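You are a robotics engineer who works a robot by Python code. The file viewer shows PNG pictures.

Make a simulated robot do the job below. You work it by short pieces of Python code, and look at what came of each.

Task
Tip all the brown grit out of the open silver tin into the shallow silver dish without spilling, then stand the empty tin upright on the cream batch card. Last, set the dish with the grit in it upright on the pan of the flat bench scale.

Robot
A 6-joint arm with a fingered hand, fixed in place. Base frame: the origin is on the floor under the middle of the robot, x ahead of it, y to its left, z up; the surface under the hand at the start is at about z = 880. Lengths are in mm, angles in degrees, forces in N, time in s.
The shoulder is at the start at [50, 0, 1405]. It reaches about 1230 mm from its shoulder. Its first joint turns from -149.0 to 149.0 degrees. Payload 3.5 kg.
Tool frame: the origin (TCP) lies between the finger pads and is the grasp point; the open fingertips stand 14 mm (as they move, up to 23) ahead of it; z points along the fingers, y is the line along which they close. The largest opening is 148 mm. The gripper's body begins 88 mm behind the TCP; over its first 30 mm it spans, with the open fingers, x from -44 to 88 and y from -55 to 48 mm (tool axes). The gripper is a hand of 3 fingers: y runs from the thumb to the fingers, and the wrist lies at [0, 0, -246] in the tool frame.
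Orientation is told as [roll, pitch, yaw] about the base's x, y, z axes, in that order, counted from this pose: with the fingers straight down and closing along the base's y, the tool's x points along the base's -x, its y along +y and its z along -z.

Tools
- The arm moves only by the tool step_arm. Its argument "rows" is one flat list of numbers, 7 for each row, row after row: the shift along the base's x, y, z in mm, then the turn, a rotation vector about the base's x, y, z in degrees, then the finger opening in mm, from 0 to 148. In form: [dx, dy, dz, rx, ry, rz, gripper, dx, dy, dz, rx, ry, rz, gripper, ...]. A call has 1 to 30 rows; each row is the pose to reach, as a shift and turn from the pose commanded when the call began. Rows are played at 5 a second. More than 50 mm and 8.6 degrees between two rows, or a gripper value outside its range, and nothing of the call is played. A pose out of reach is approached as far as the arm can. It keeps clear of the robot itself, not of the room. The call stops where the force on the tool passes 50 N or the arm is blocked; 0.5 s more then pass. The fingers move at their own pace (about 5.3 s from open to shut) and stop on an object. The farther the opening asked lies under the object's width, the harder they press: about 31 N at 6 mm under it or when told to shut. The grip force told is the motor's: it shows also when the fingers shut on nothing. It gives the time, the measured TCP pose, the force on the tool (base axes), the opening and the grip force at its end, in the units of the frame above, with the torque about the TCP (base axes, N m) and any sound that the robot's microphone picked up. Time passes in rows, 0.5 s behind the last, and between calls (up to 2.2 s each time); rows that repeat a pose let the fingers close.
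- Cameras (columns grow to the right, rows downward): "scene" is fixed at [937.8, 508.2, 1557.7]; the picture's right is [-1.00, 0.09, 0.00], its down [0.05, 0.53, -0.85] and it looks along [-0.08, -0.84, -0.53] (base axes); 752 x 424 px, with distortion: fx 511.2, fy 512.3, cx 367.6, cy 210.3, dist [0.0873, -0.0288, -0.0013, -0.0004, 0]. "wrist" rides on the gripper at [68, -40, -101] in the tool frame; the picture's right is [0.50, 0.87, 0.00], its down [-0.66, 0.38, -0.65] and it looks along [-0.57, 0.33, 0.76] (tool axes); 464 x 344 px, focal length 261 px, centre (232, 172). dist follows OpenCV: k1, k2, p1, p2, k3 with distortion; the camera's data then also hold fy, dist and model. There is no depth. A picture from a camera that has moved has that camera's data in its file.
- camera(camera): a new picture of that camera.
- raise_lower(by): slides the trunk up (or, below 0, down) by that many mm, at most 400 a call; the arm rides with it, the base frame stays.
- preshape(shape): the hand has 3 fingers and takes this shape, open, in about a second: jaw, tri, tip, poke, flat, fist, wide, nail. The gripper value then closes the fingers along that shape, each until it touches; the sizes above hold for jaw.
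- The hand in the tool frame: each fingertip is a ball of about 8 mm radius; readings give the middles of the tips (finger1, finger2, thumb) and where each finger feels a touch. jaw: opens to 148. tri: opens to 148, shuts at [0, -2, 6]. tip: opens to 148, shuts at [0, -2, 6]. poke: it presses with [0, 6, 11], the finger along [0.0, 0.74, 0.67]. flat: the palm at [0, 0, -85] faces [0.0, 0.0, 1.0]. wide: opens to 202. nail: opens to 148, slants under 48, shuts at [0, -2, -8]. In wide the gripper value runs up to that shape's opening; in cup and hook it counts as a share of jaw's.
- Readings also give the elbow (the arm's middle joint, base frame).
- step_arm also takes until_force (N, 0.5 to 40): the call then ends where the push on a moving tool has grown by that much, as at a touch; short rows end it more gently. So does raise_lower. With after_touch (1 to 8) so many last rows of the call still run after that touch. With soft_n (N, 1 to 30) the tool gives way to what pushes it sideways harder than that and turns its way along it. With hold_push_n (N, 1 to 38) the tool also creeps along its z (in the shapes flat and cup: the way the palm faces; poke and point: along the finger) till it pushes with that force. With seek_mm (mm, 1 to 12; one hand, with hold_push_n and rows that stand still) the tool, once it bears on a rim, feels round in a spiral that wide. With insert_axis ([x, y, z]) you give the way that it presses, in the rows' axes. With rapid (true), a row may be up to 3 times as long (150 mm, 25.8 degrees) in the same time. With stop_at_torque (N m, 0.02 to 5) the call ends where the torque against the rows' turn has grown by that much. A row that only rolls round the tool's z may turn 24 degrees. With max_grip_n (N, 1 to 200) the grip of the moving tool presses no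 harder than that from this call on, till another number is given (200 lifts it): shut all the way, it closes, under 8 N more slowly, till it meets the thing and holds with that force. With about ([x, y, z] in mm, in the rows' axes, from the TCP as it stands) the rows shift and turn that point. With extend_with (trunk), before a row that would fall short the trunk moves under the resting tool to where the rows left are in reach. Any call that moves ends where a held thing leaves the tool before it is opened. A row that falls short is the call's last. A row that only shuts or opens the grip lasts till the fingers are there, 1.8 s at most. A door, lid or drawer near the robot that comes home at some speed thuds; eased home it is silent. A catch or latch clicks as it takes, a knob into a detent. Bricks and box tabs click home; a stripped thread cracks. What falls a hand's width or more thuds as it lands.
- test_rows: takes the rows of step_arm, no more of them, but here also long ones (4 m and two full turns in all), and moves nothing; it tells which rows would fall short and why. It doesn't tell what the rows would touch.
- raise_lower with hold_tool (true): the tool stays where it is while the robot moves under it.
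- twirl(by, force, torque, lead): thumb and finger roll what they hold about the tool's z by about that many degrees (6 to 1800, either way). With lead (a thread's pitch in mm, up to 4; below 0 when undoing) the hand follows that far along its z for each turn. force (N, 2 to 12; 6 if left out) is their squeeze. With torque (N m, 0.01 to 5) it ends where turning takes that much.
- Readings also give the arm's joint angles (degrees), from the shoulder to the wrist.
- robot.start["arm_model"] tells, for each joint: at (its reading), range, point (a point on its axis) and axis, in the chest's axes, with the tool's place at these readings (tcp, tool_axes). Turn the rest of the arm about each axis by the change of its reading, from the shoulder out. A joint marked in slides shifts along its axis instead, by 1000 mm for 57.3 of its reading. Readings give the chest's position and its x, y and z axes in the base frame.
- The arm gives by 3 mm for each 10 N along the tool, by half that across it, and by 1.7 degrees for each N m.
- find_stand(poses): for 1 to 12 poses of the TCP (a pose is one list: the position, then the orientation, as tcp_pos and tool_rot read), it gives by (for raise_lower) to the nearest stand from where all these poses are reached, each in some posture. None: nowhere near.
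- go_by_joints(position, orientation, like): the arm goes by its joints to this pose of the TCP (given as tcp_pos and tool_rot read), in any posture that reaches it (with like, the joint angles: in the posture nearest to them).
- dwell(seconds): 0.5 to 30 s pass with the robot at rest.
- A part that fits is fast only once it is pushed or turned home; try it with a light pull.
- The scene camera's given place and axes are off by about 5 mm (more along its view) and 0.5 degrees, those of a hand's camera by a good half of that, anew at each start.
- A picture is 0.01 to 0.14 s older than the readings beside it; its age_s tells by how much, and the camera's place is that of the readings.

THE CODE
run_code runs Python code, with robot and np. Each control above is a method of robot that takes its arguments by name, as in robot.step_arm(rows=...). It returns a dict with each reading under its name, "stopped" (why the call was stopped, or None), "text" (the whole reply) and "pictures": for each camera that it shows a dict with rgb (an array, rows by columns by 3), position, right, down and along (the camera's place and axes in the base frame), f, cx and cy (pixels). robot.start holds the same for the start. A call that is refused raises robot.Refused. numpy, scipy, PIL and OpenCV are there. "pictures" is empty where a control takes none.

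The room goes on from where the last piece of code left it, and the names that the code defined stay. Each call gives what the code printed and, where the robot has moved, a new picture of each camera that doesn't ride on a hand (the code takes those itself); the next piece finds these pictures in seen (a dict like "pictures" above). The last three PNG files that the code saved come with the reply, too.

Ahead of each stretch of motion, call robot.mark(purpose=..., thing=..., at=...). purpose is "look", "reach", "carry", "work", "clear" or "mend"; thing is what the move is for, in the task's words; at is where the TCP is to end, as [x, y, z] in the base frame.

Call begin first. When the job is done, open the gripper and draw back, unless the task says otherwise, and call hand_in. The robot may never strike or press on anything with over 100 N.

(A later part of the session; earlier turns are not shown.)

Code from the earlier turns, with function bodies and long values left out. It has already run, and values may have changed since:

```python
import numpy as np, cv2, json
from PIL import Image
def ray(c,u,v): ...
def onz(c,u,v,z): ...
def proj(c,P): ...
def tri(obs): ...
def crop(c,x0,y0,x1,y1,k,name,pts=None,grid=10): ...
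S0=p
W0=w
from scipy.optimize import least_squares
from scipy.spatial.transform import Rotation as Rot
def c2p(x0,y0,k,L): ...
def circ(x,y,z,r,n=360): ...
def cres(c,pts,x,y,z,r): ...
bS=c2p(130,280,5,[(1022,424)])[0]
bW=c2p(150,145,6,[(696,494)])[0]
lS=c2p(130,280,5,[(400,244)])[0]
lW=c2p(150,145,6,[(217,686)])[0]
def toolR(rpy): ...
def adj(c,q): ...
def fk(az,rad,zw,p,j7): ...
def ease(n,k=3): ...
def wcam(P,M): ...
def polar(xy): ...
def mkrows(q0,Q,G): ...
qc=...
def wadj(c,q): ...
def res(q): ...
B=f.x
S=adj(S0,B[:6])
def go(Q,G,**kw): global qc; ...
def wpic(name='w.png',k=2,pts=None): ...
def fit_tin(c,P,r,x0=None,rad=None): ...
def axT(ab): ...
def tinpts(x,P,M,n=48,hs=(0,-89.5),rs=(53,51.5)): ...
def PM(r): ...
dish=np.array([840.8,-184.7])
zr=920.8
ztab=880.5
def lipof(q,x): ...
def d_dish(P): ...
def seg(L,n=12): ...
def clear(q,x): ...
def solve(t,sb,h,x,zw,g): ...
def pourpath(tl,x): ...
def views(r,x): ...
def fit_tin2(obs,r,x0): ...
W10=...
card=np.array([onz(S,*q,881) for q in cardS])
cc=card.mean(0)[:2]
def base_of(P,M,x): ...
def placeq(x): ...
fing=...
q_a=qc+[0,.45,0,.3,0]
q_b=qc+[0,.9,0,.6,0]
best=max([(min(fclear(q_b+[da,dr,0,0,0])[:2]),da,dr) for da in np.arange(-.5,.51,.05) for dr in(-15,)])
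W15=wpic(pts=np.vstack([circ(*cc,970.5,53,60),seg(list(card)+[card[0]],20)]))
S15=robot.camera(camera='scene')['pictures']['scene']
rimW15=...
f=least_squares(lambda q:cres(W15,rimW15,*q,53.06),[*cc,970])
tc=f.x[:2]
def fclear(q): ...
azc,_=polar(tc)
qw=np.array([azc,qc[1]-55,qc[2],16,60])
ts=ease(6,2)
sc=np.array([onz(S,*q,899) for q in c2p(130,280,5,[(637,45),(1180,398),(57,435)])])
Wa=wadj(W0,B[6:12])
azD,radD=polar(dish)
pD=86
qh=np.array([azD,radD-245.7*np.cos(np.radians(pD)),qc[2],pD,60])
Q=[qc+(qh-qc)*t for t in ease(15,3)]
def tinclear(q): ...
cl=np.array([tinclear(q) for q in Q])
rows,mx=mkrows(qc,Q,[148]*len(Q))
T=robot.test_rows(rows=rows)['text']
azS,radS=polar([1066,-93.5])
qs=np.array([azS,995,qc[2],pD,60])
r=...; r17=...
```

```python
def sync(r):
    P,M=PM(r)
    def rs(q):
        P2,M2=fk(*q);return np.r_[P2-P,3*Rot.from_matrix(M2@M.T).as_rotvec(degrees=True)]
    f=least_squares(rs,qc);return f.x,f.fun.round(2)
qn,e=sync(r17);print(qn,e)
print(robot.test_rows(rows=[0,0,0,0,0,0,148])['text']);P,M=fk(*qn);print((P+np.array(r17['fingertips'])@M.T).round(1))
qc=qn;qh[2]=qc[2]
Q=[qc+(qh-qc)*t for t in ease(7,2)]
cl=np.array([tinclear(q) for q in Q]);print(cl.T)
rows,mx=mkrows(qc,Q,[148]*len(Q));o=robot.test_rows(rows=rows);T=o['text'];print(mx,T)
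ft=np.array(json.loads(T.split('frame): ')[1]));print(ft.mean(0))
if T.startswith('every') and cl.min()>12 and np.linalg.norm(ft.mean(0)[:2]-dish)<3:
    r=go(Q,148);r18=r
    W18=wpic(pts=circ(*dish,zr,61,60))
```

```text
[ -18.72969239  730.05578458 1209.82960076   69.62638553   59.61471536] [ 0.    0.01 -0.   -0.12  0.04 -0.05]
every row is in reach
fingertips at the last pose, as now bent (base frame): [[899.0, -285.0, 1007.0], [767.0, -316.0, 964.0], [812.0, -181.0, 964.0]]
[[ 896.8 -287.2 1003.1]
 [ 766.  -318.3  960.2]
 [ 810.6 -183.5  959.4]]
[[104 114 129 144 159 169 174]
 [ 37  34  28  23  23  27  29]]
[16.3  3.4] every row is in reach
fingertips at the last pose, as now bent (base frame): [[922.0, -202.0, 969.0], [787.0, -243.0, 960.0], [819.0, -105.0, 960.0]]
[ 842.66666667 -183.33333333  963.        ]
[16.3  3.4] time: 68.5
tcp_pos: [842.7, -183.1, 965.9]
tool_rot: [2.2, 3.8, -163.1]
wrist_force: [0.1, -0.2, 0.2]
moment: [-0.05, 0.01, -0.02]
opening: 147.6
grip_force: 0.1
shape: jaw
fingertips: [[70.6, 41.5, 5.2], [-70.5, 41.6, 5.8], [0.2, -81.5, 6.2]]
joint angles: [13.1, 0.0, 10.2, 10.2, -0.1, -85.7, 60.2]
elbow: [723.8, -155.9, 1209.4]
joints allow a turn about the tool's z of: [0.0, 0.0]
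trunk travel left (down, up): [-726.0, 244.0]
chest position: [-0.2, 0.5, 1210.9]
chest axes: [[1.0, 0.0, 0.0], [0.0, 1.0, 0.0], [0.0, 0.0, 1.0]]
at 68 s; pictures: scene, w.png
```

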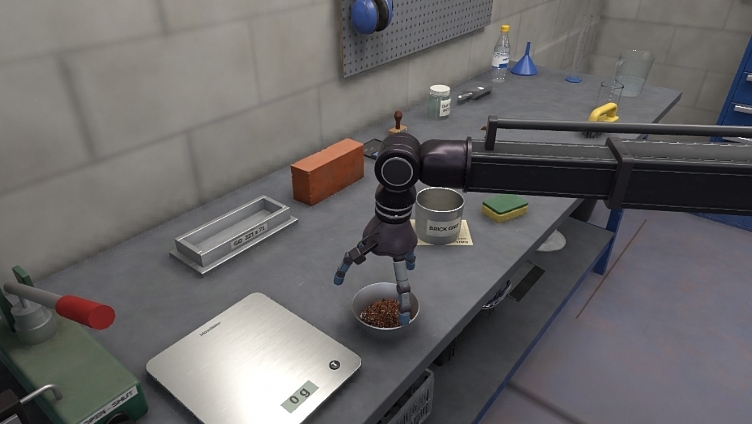

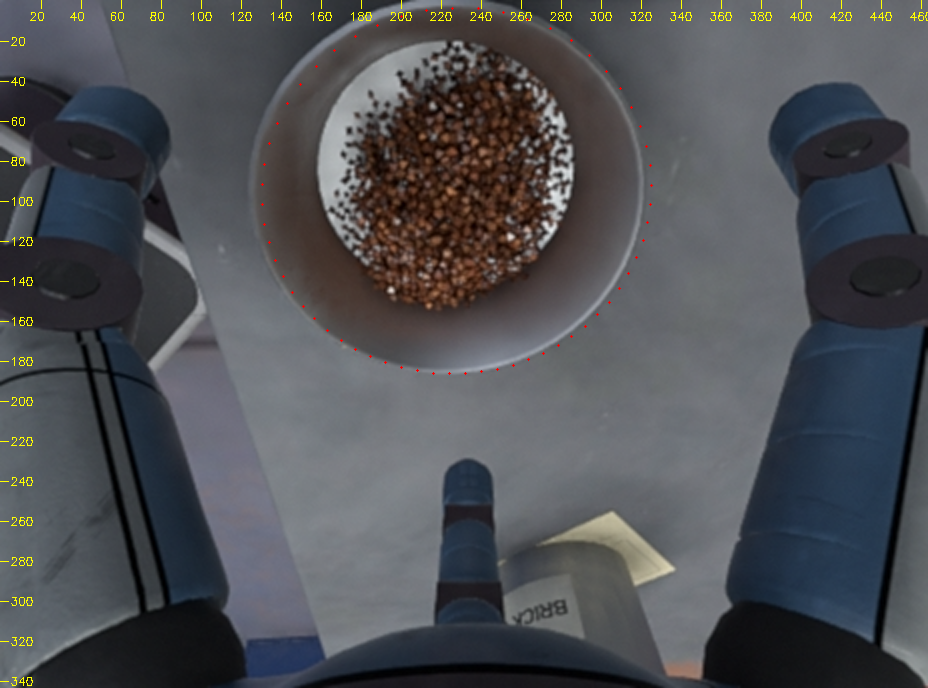

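```python
rimW18=c2p(0,0,2,[(251,185),(265,110),(310,48),(370,12),(520,15),(580,52),(625,115),(643,190),(628,260),(580,325),(520,360),(450,372),(380,360),(315,322),(268,260)])
f=least_squares(lambda q:cres(W18,rimW18,*q,61.05),[*dish,920]);print(f.x,np.std(f.fun));dish2=f.x[:2]
P,M=PM(r18);F=P+np.array(r18['fingertips'])@M.T;gap=np.hypot(*(F[:,:2]-dish2).T)-62.5-9;print(gap)
if gap.min()>4:
    r=robot.raise_lower(by=-58,until_force=4);print(r['stopped'],r['text']);r19=r
    print(robot.test_rows(rows=[0,0,0,0,0,0,148])['text']);P,M=PM(r);print((P+np.array(r['fingertips'])@M.T).round(1))
    W19=wpic(pts=circ(*dish2,zr,61,60))
    S19=robot.camera(camera='scene')['pictures']['scene'];crop(S19,300,210,480,380,6,'a.png',proj(S,circ(*dish,zr,61,60)))
```

```text
[ 839.83218455 -181.56487994  921.21268682] 0.7049435219583748
[13.70423786  9.35150392  7.46089445]
None time: 72.6
tcp_pos: [842.9, -184.7, 908.9]
tool_rot: [2.2, 3.8, -163.1]
wrist_force: [0.1, 0.6, 0.3]
moment: [0.0, 0.02, -0.01]
opening: 147.6
grip_force: 0.0
shape: jaw
fingertips: [[70.6, 41.5, 5.2], [-70.5, 41.6, 5.8], [0.2, -81.5, 6.2]]
joint angles: [13.0, 0.0, 10.2, 10.2, 0.0, -85.7, 60.2]
elbow: [728.2, -160.5, 1152.1]
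trunk travel left (down, up): [-668.0, 302.0]
chest position: [-0.1, -0.6, 1153.4]
chest axes: [[1.0, 0.0, 0.0], [0.0, 1.0, 0.0], [0.0, 0.0, 1.0]]
every row is in reach
fingertips at the last pose, as now bent (base frame): [[923.0, -203.0, 908.0], [787.0, -244.0, 899.0], [820.0, -105.0, 899.0]]
[[ 922.6 -204.   910. ]
 [ 788.  -245.1  900. ]
 [ 820.1 -106.8  899.6]]
at 73 s; pictures: scene, w.png, a.png
```

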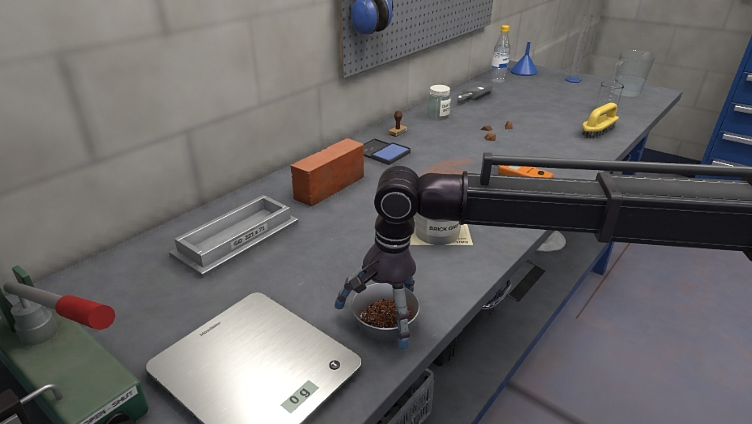

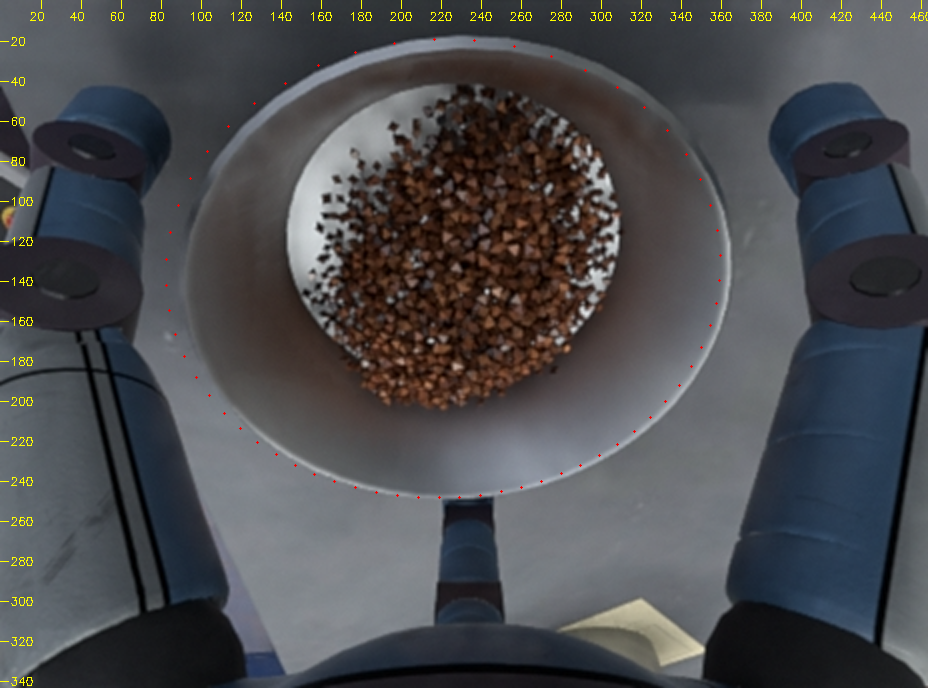

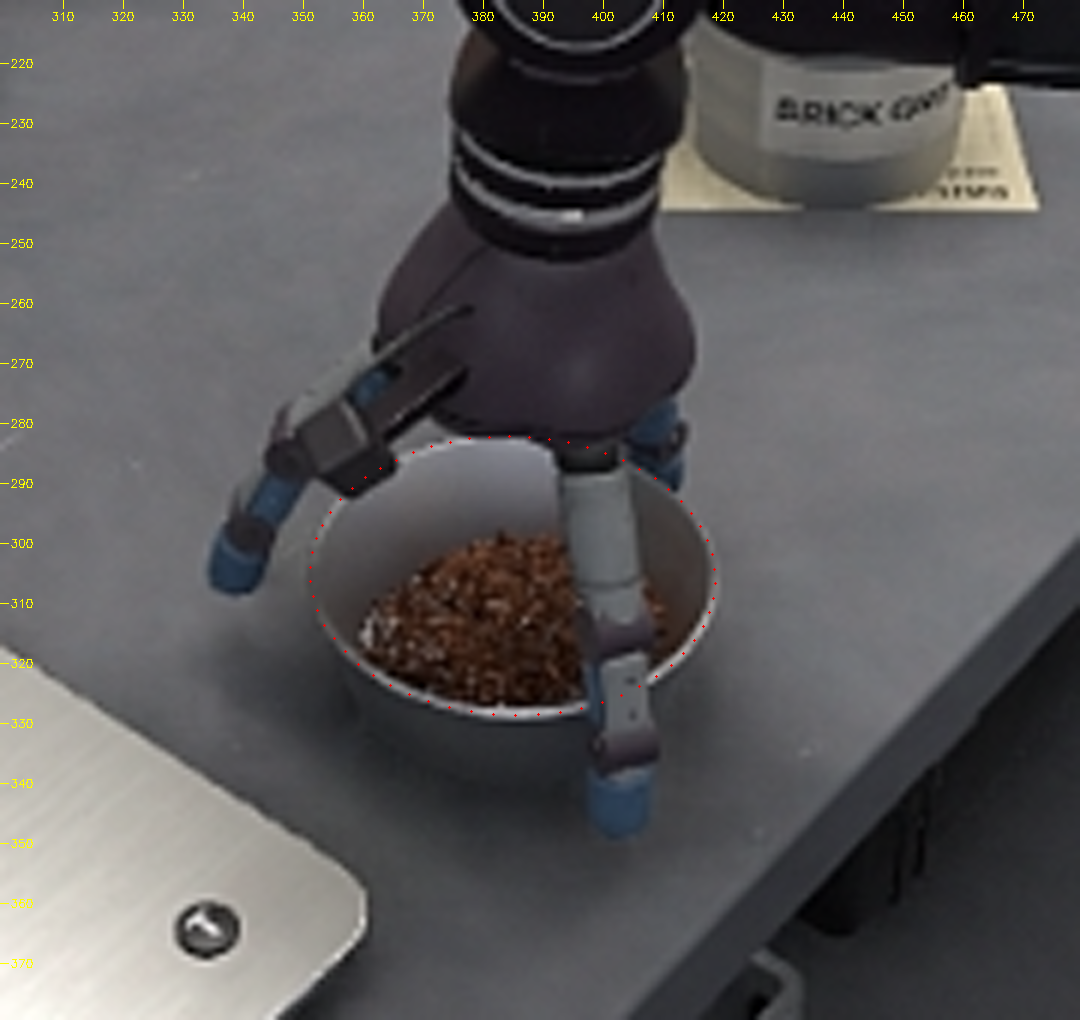

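```python
qc,e=sync(r19);print(qc)
r=go([qc.copy()]*2,85,max_grip_n=14);r20=r
W20=wpic(pts=circ(*dish,zr,61,60))
S20=robot.camera(camera='scene')['pictures']['scene'];crop(S20,300,210,480,380,6,'a.png',proj(S,circ(*dish,zr,61,60)))
```

```text
[ -13.1127987   795.32058386 1153.8791191    85.60991376   60.0599388 ]
[0 0] time: 74.0
tcp_pos: [843.0, -184.7, 908.8]
tool_rot: [2.2, 3.8, -163.1]
wrist_force: [0.1, -0.3, -0.5]
mean force: [0.24, 0.09, 0.14]
moment: [0.02, 0.02, 0.02]
opening: 110.1
grip_force: 14.1
shape: jaw
fingertips: [[52.5, 29.6, 5.9], [-54.4, 30.9, 6.0], [-0.6, -64.4, 5.4]]
touch: [[48.1, 29.4, 0.9], [-49.1, 29.1, 5.2], [-0.9, -60.6, -14.6]]
joint angles: [13.0, 0.0, 10.2, 10.2, 0.0, -85.7, 60.2]
elbow: [728.2, -160.5, 1152.1]
joints allow a turn about the tool's z of: [110.0, -230.0]
trunk travel left (down, up): [-668.0, 302.0]
chest position: [-0.0, -0.6, 1153.4]
chest axes: [[1.0, 0.0, -0.0001], [0.0, 1.0, 0.0], [0.0001, 0.0, 1.0]]
at 74 s; pictures: scene, w.png, a.png
```

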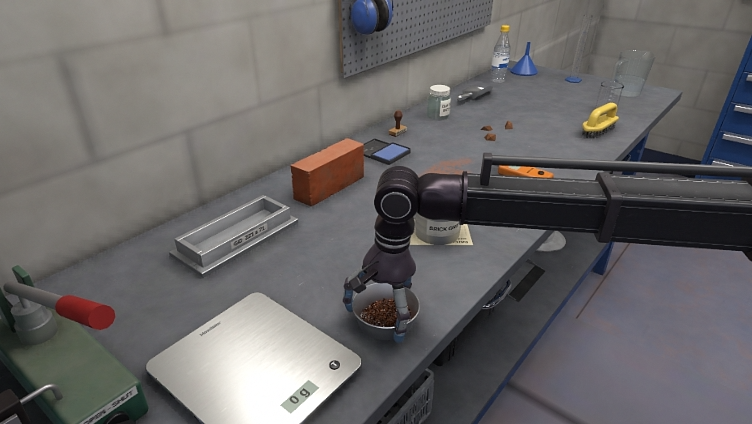

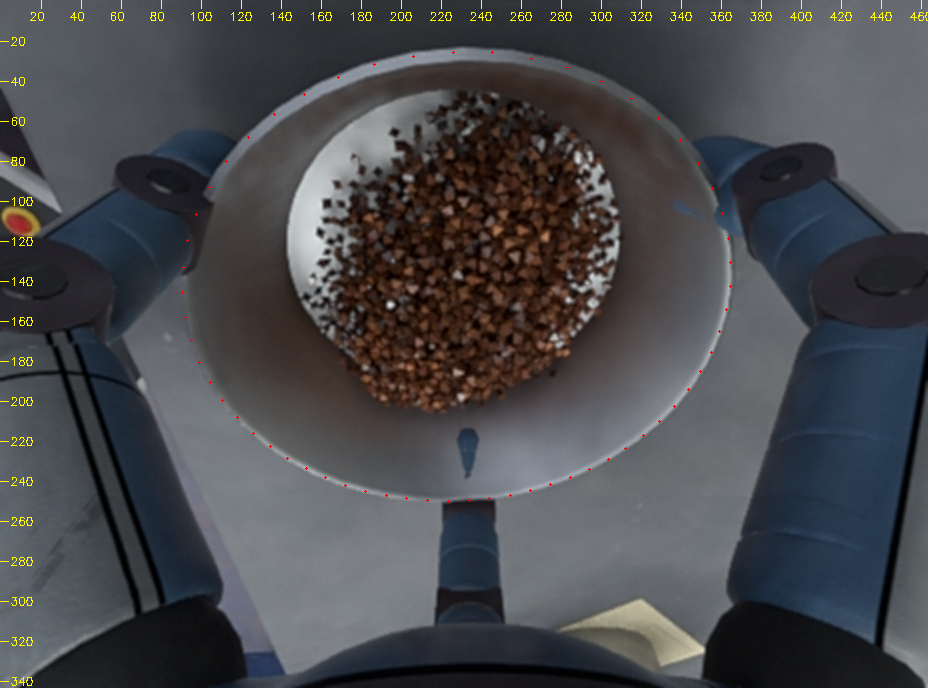

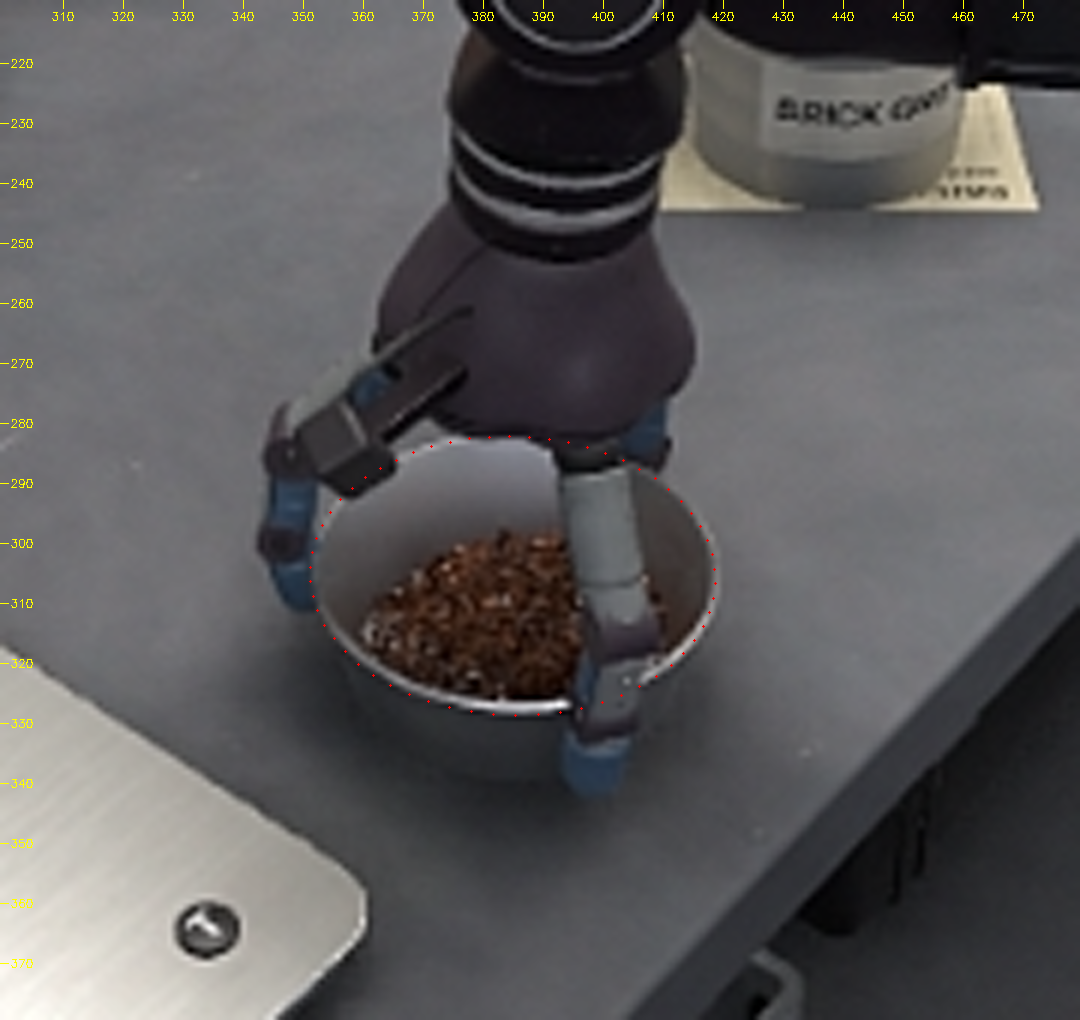

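```python
robot.mark(purpose='carry',thing='dish with the grit to the pan of the bench scale',at=[1059,-93,928])
r=robot.raise_lower(by=50);print(r['stopped'],r['text']);r21=r
qc,e=sync(r)
T0=robot.test_rows(rows=[0,0,0,0,0,0,85])['text'];ft=np.array(json.loads(T0.split('frame): ')[1]));P,M=PM(r);off=ft.mean(0)-(P+np.array(r['fingertips'])@M.T).mean(0);print('cmd-meas',off)
qs=np.array([azS,993,qc[2],qc[3],qc[4]]);Q=[qc+(qs-qc)*t for t in ease(14,4)]
rows,mx=mkrows(qc,Q,[85]*len(Q));T=robot.test_rows(rows=rows)['text'];print(mx,T)
if r['stopped'] is None and r['opening']>100 and T.startswith('every'):
    r=go(Q,85);r22=r
W22=wpic()
S22=robot.camera(camera='scene')['pictures']['scene'];crop(S22,130,230,430,424,4,'a.png',proj(S,circ(1066,-93.3,900,49,60)))
```

```text
None time: 75.2
tcp_pos: [842.2, -183.2, 958.8]
tool_rot: [2.2, 3.8, -163.1]
wrist_force: [0.1, 0.1, -1.2]
moment: [0.0, 0.01, 0.0]
opening: 109.6
grip_force: 14.2
shape: jaw
fingertips: [[52.5, 29.6, 5.9], [-54.4, 30.9, 6.0], [-0.6, -64.4, 5.4]]
touch: [[48.0, 28.6, 0.3], [-49.7, 28.7, 5.5], [-1.3, -59.6, -14.7]]
joint angles: [13.1, 0.0, 10.2, 10.2, 0.0, -85.7, 60.2]
elbow: [726.8, -158.0, 1205.8]
trunk travel left (down, up): [-718.0, 252.0]
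chest position: [0.8, 0.9, 1203.1]
chest axes: [[1.0, 0.0, -0.0001], [0.0, 1.0, 0.0], [0.0001, 0.0, 1.0]]
cmd-meas [ 0.5403038  -1.03472538 -0.94523002]
[23.8  0.8] every row is in reach
fingertips at the last pose, as now bent (base frame): [[1118.0, -99.0, 956.0], [1022.0, -144.0, 950.0], [1032.0, -35.0, 950.0]]
[23.8  0.8] time: 78.5
tcp_pos: [1056.2, -94.8, 958.5]
tool_rot: [2.1, 4.0, -155.7]
wrist_force: [-0.3, -0.2, -1.9]
moment: [-0.01, -0.01, 0.0]
opening: 109.3
grip_force: 14.1
shape: jaw
fingertips: [[52.5, 29.6, 5.9], [-54.2, 29.4, 5.3], [-0.2, -65.5, 5.5]]
touch: [[47.6, 29.6, 0.8], [-50.5, 28.5, 4.9], [-0.9, -61.6, -16.0]]
joint angles: [5.4, 0.0, 15.8, 15.8, 0.1, -85.6, 60.3]
elbow: [934.1, -84.7, 1205.1]
joints allow a turn about the tool's z of: [0.0, 0.0]
trunk travel left (down, up): [-718.0, 252.0]
chest position: [0.8, 0.9, 1203.2]
chest axes: [[1.0, 0.0, -0.0002], [0.0, 1.0, 0.0], [0.0002, 0.0, 1.0]]
at 79 s; pictures: scene, w.png, a.png
```

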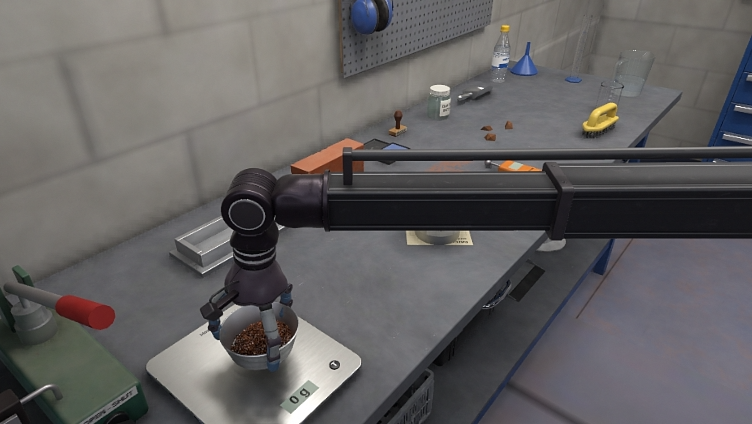

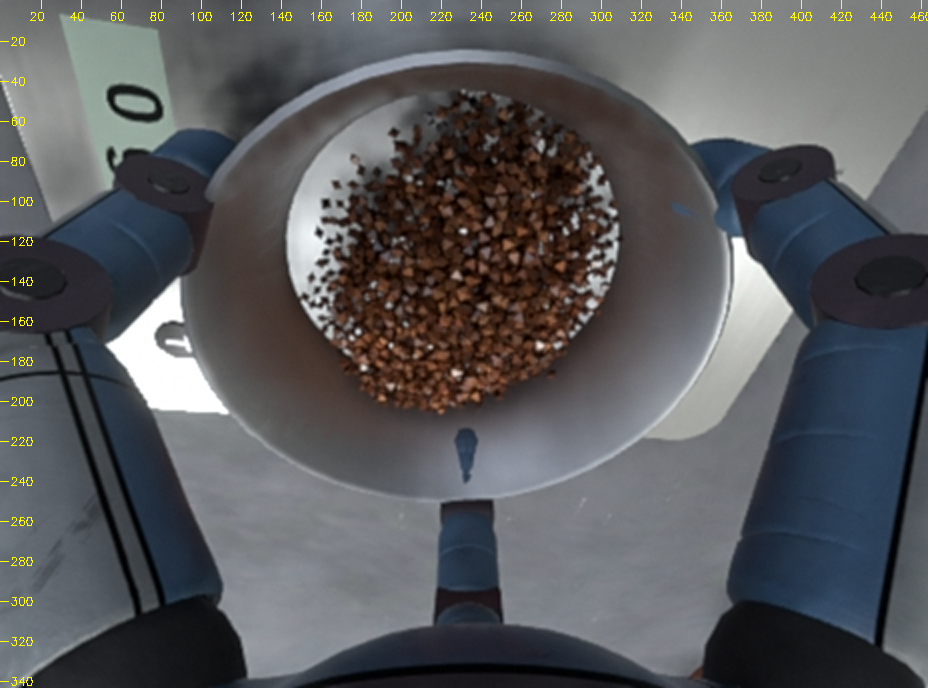

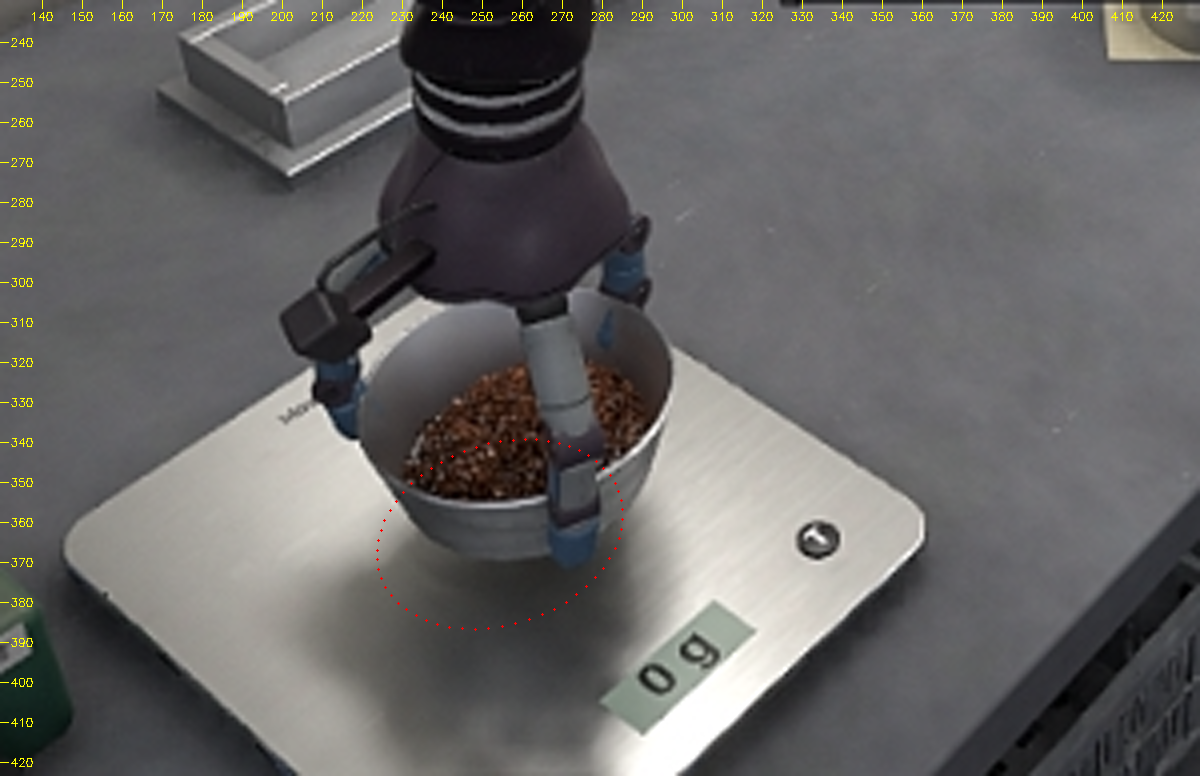

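```python
r=robot.raise_lower(by=-31.5,until_force=2.0);print(r['stopped'],r['text']);r23=r
S23=robot.camera(camera='scene')['pictures']['scene'];crop(S23,130,230,430,424,4,'a.png')
```

```text
None time: 81.5
tcp_pos: [1056.3, -94.0, 927.4]
tool_rot: [2.1, 4.0, -155.7]
wrist_force: [-0.6, 0.3, -2.5]
moment: [0.0, -0.03, -0.02]
opening: 109.7
grip_force: 13.2
shape: jaw
fingertips: [[51.8, 29.9, 5.2], [-54.2, 29.4, 5.3], [-0.2, -65.5, 5.5]]
touch: [[47.6, 28.2, 1.3], [-50.3, 28.7, 5.0], [-1.1, -61.5, -16.3]]
joint angles: [5.4, 0.0, 15.8, 15.8, 0.1, -85.5, 60.3]
elbow: [938.5, -84.8, 1174.1]
trunk travel left (down, up): [-687.0, 283.0]
chest position: [0.8, -0.8, 1172.2]
chest axes: [[1.0, 0.0, -0.0002], [0.0, 1.0, 0.0], [0.0002, 0.0, 1.0]]
at 81 s; pictures: scene, a.png
```

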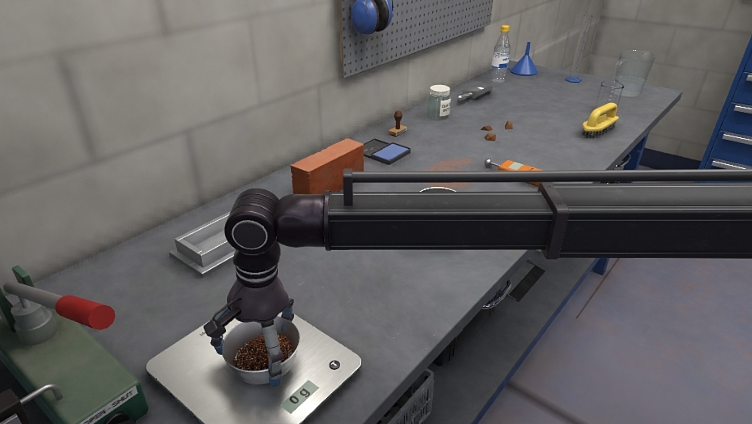

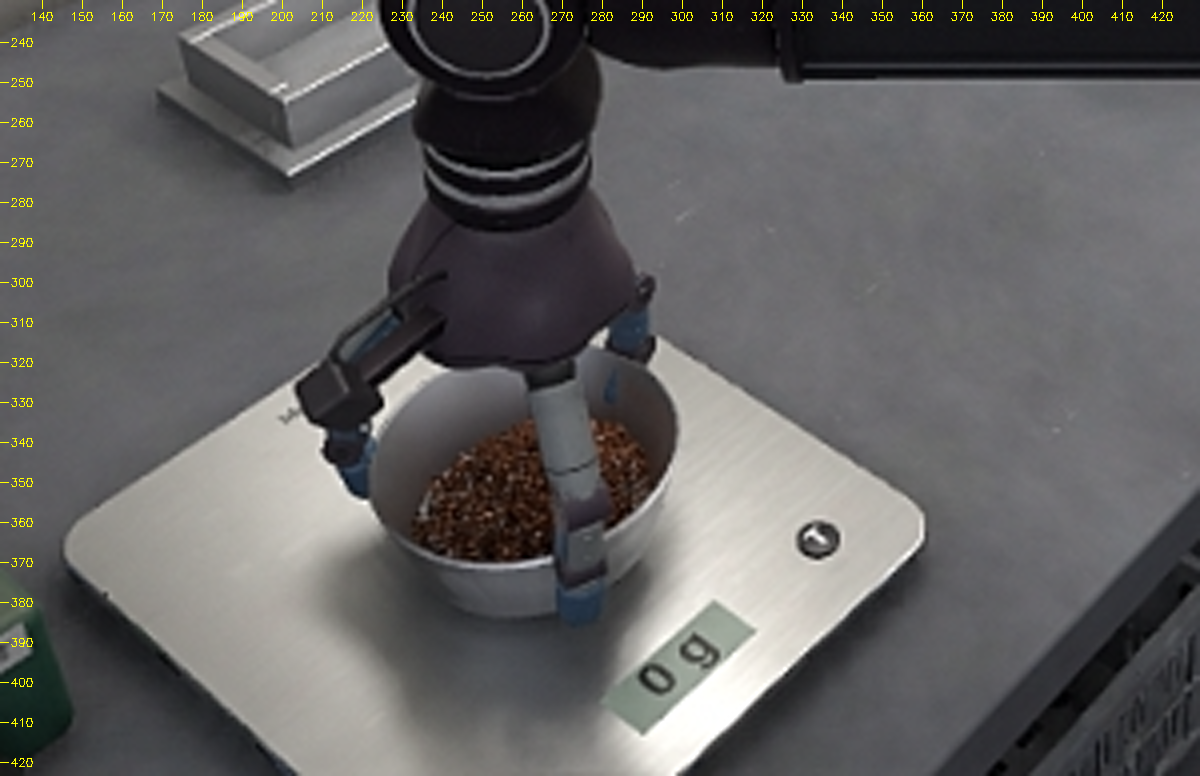

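```python
r=robot.raise_lower(by=-3.5,until_force=2.0);print(r['stopped'],r['text']);r24=r
S24=robot.camera(camera='scene')['pictures']['scene'];crop(S24,130,230,430,424,4,'a.png')
```

```text
the force on the tool changed by as much as was asked; the commanded pose is now the measured one time: 82.5
tcp_pos: [1056.6, -95.0, 926.4]
tool_rot: [2.2, 3.9, -155.6]
wrist_force: [-0.4, -0.5, -0.8]
moment: [-0.01, -0.01, 0.04]
opening: 109.6
grip_force: 14.1
shape: jaw
fingertips: [[53.1, 27.9, 6.2], [-54.2, 29.4, 5.3], [0.4, -66.0, 5.4]]
touch: [[48.9, 27.8, 0.5], [-49.0, 26.6, 4.6], [-0.9, -60.8, -15.0]]
joint angles: [5.4, 0.0, 15.8, 15.8, 0.0, -85.6, 60.4]
elbow: [936.9, -83.5, 1173.9]
trunk travel left (down, up): [-686.0, 284.0]
chest position: [-0.3, -0.4, 1171.4]
chest axes: [[1.0, 0.0, -0.0001], [0.0, 1.0, 0.0], [0.0001, 0.0, 1.0]]
stopped: the force on the tool changed by as much as was asked; the commanded pose is now the measured one
at 82 s; pictures: scene, a.png
```

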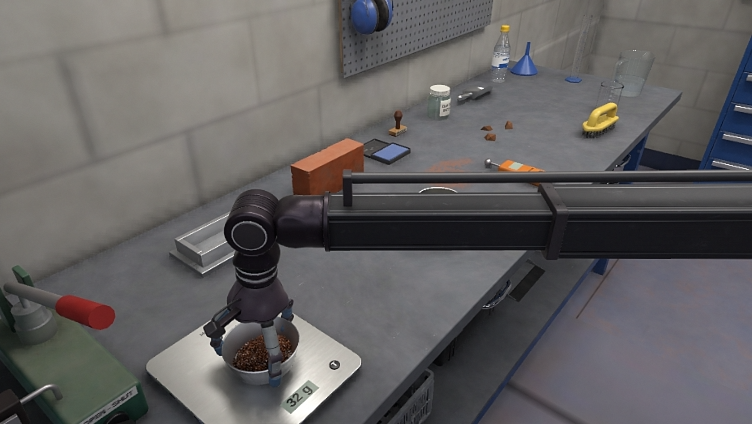

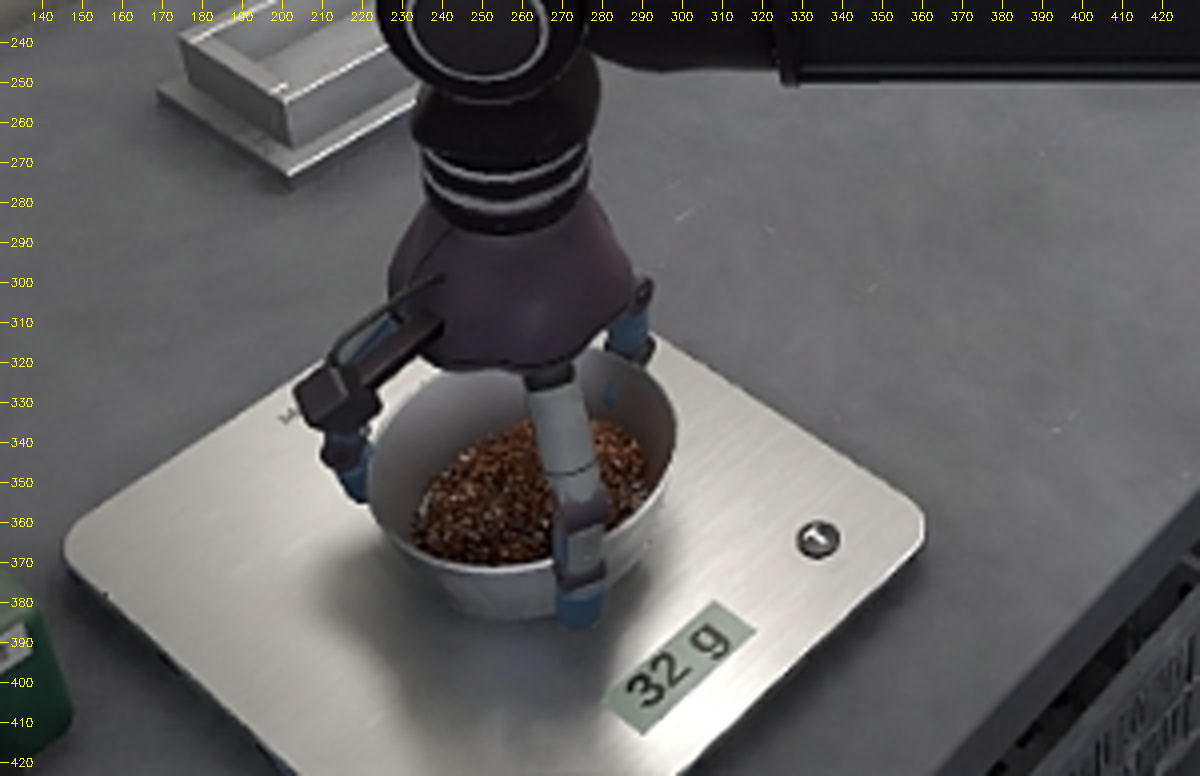

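```python
robot.mark(purpose='clear',thing='dish with the grit on the bench scale',at=[1057,-95,1076])
r=robot.step_arm(rows=[0,0,0,0,0,0,122,0,0,0,0,0,0,148]);print(r['text'])
if r['opening']>143 and 'touch' not in r['text']:
    r=robot.raise_lower(by=150);print(r['stopped'],r['text'])
W25=wpic()
S25=robot.camera(camera='scene')['pictures']['scene'];crop(S25,130,160,530,424,3,'a.png',grid=20)
d=np.abs(cv2.GaussianBlur(S25['rgb'],(3,3),0).astype(int)-cv2.GaussianBlur(S0['rgb'],(3,3),0)).max(2);Image.fromarray(np.clip(d*5,0,255).astype(np.uint8)).resize((1504,848)).save('d.png')
```

```text
time: 84.4
tcp_pos: [1056.4, -95.0, 926.6]
tool_rot: [2.1, 3.9, -155.7]
wrist_force: [0.5, -0.3, 0.1]
mean force: [0.07, -0.14, -0.58]
moment: [0.0, 0.0, -0.01]
opening: 147.5
grip_force: 0.0
shape: jaw
fingertips: [[71.4, 41.2, 5.5], [-70.9, 41.1, 6.2], [-0.6, -82.2, 6.2]]
joint angles: [5.4, 0.0, 15.8, 15.8, 0.1, -85.5, 60.3]
elbow: [936.9, -83.5, 1173.9]
joints allow a turn about the tool's z of: [110.0, -230.0]
trunk travel left (down, up): [-686.0, 284.0]
chest position: [-0.4, -0.4, 1171.5]
chest axes: [[1.0, 0.0, 0.0], [0.0, 1.0, 0.0], [0.0, 0.0, 1.0]]
None time: 86.7
tcp_pos: [1056.0, -93.4, 1075.8]
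tool_rot: [2.1, 3.9, -155.7]
wrist_force: [0.1, -0.7, -1.0]
moment: [-0.02, 0.01, 0.03]
opening: 147.5
grip_force: 0.0
shape: jaw
fingertips: [[71.4, 41.2, 5.5], [-70.9, 41.1, 6.2], [-0.6, -82.2, 6.2]]
joint angles: [5.4, 0.0, 15.8, 15.8, 0.1, -85.5, 60.4]
elbow: [936.6, -82.7, 1322.6]
trunk travel left (down, up): [-836.0, 134.0]
chest position: [0.8, 0.4, 1320.7]
chest axes: [[1.0, 0.0, 0.0], [0.0, 1.0, 0.0], [0.0, 0.0, 1.0]]
at 87 s; pictures: scene, w.png, a.png, d.png
```

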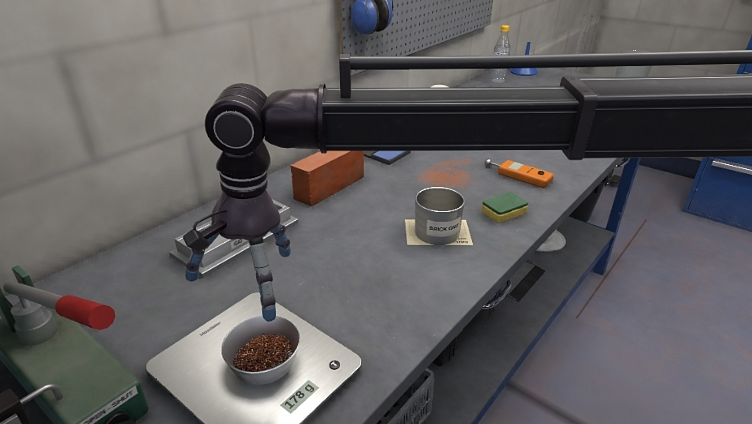

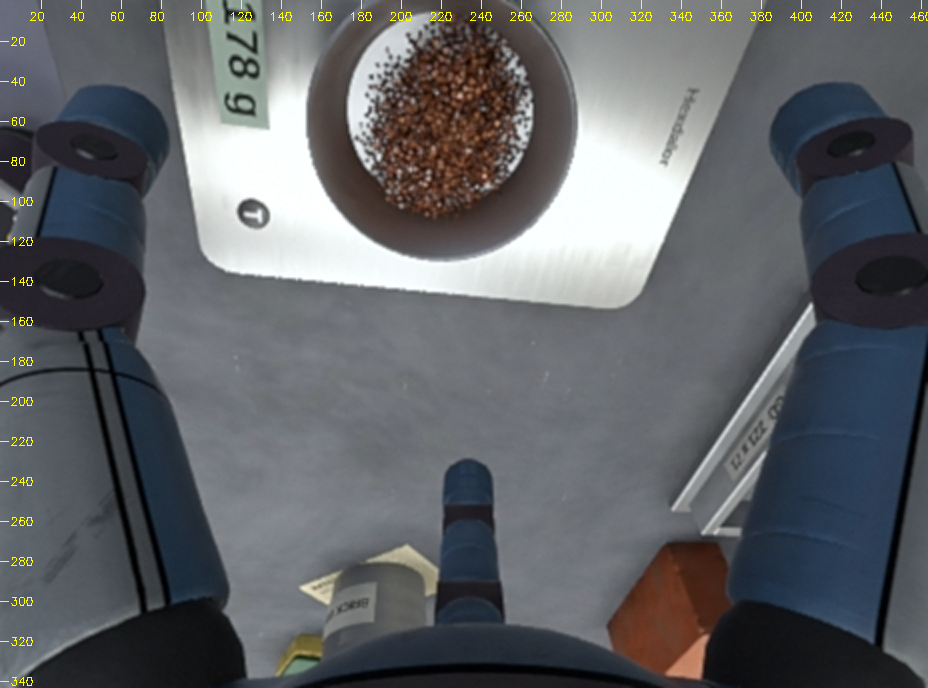

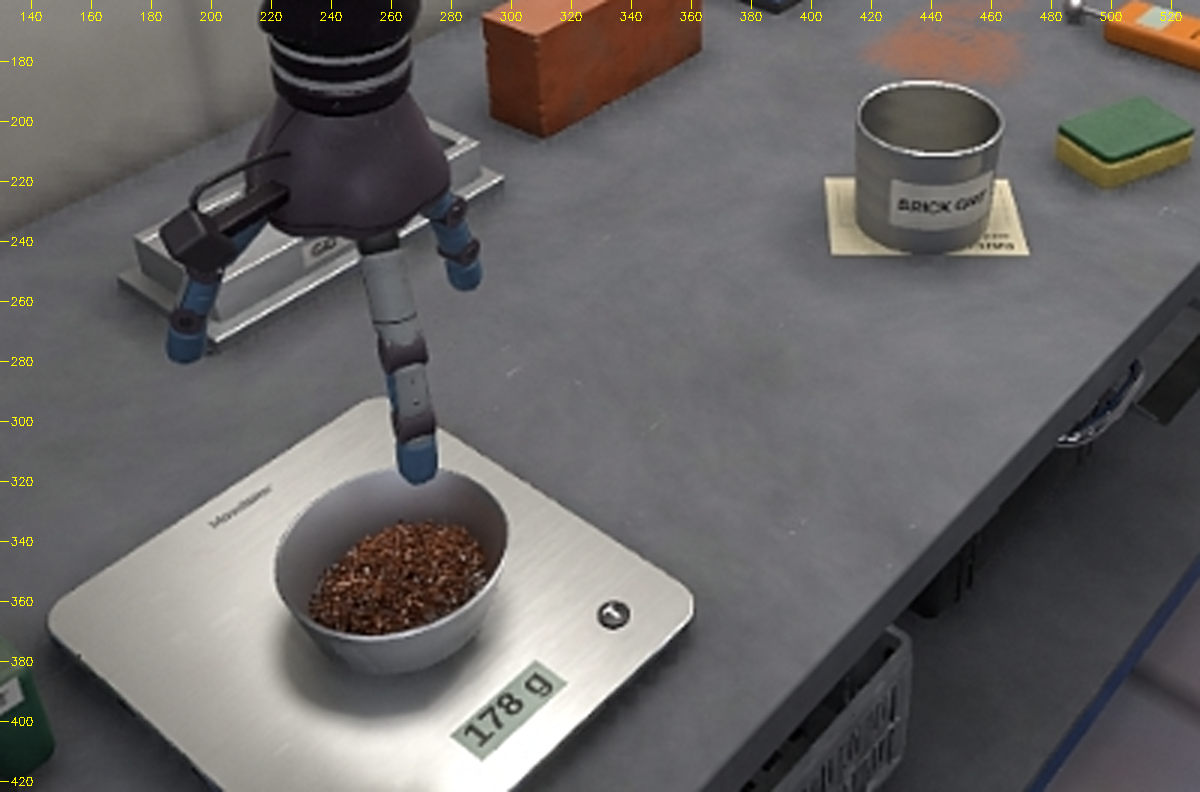

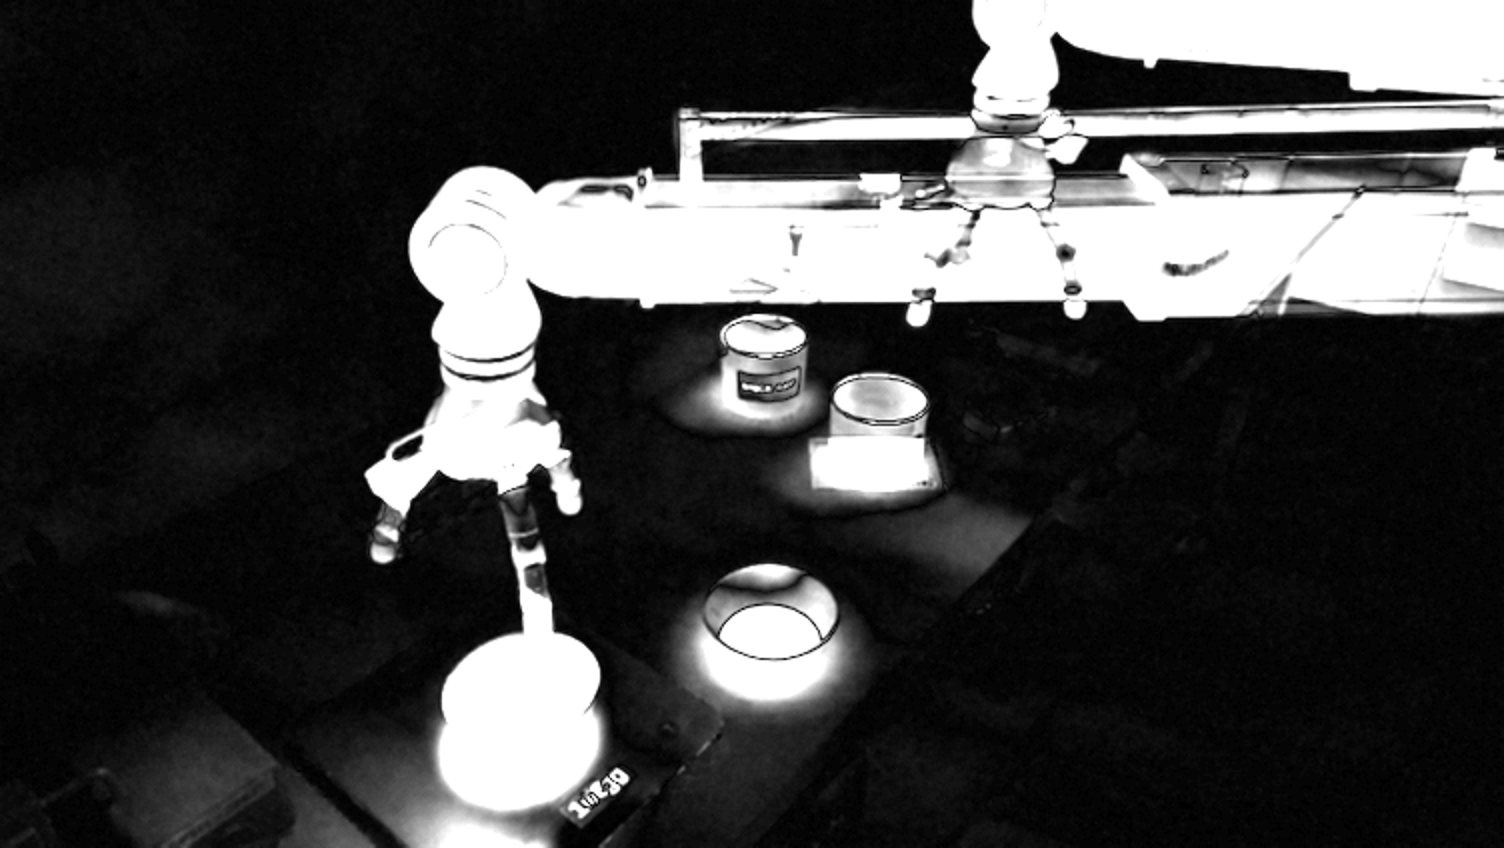

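Request:
hand_in()

```text
Handed in.
```

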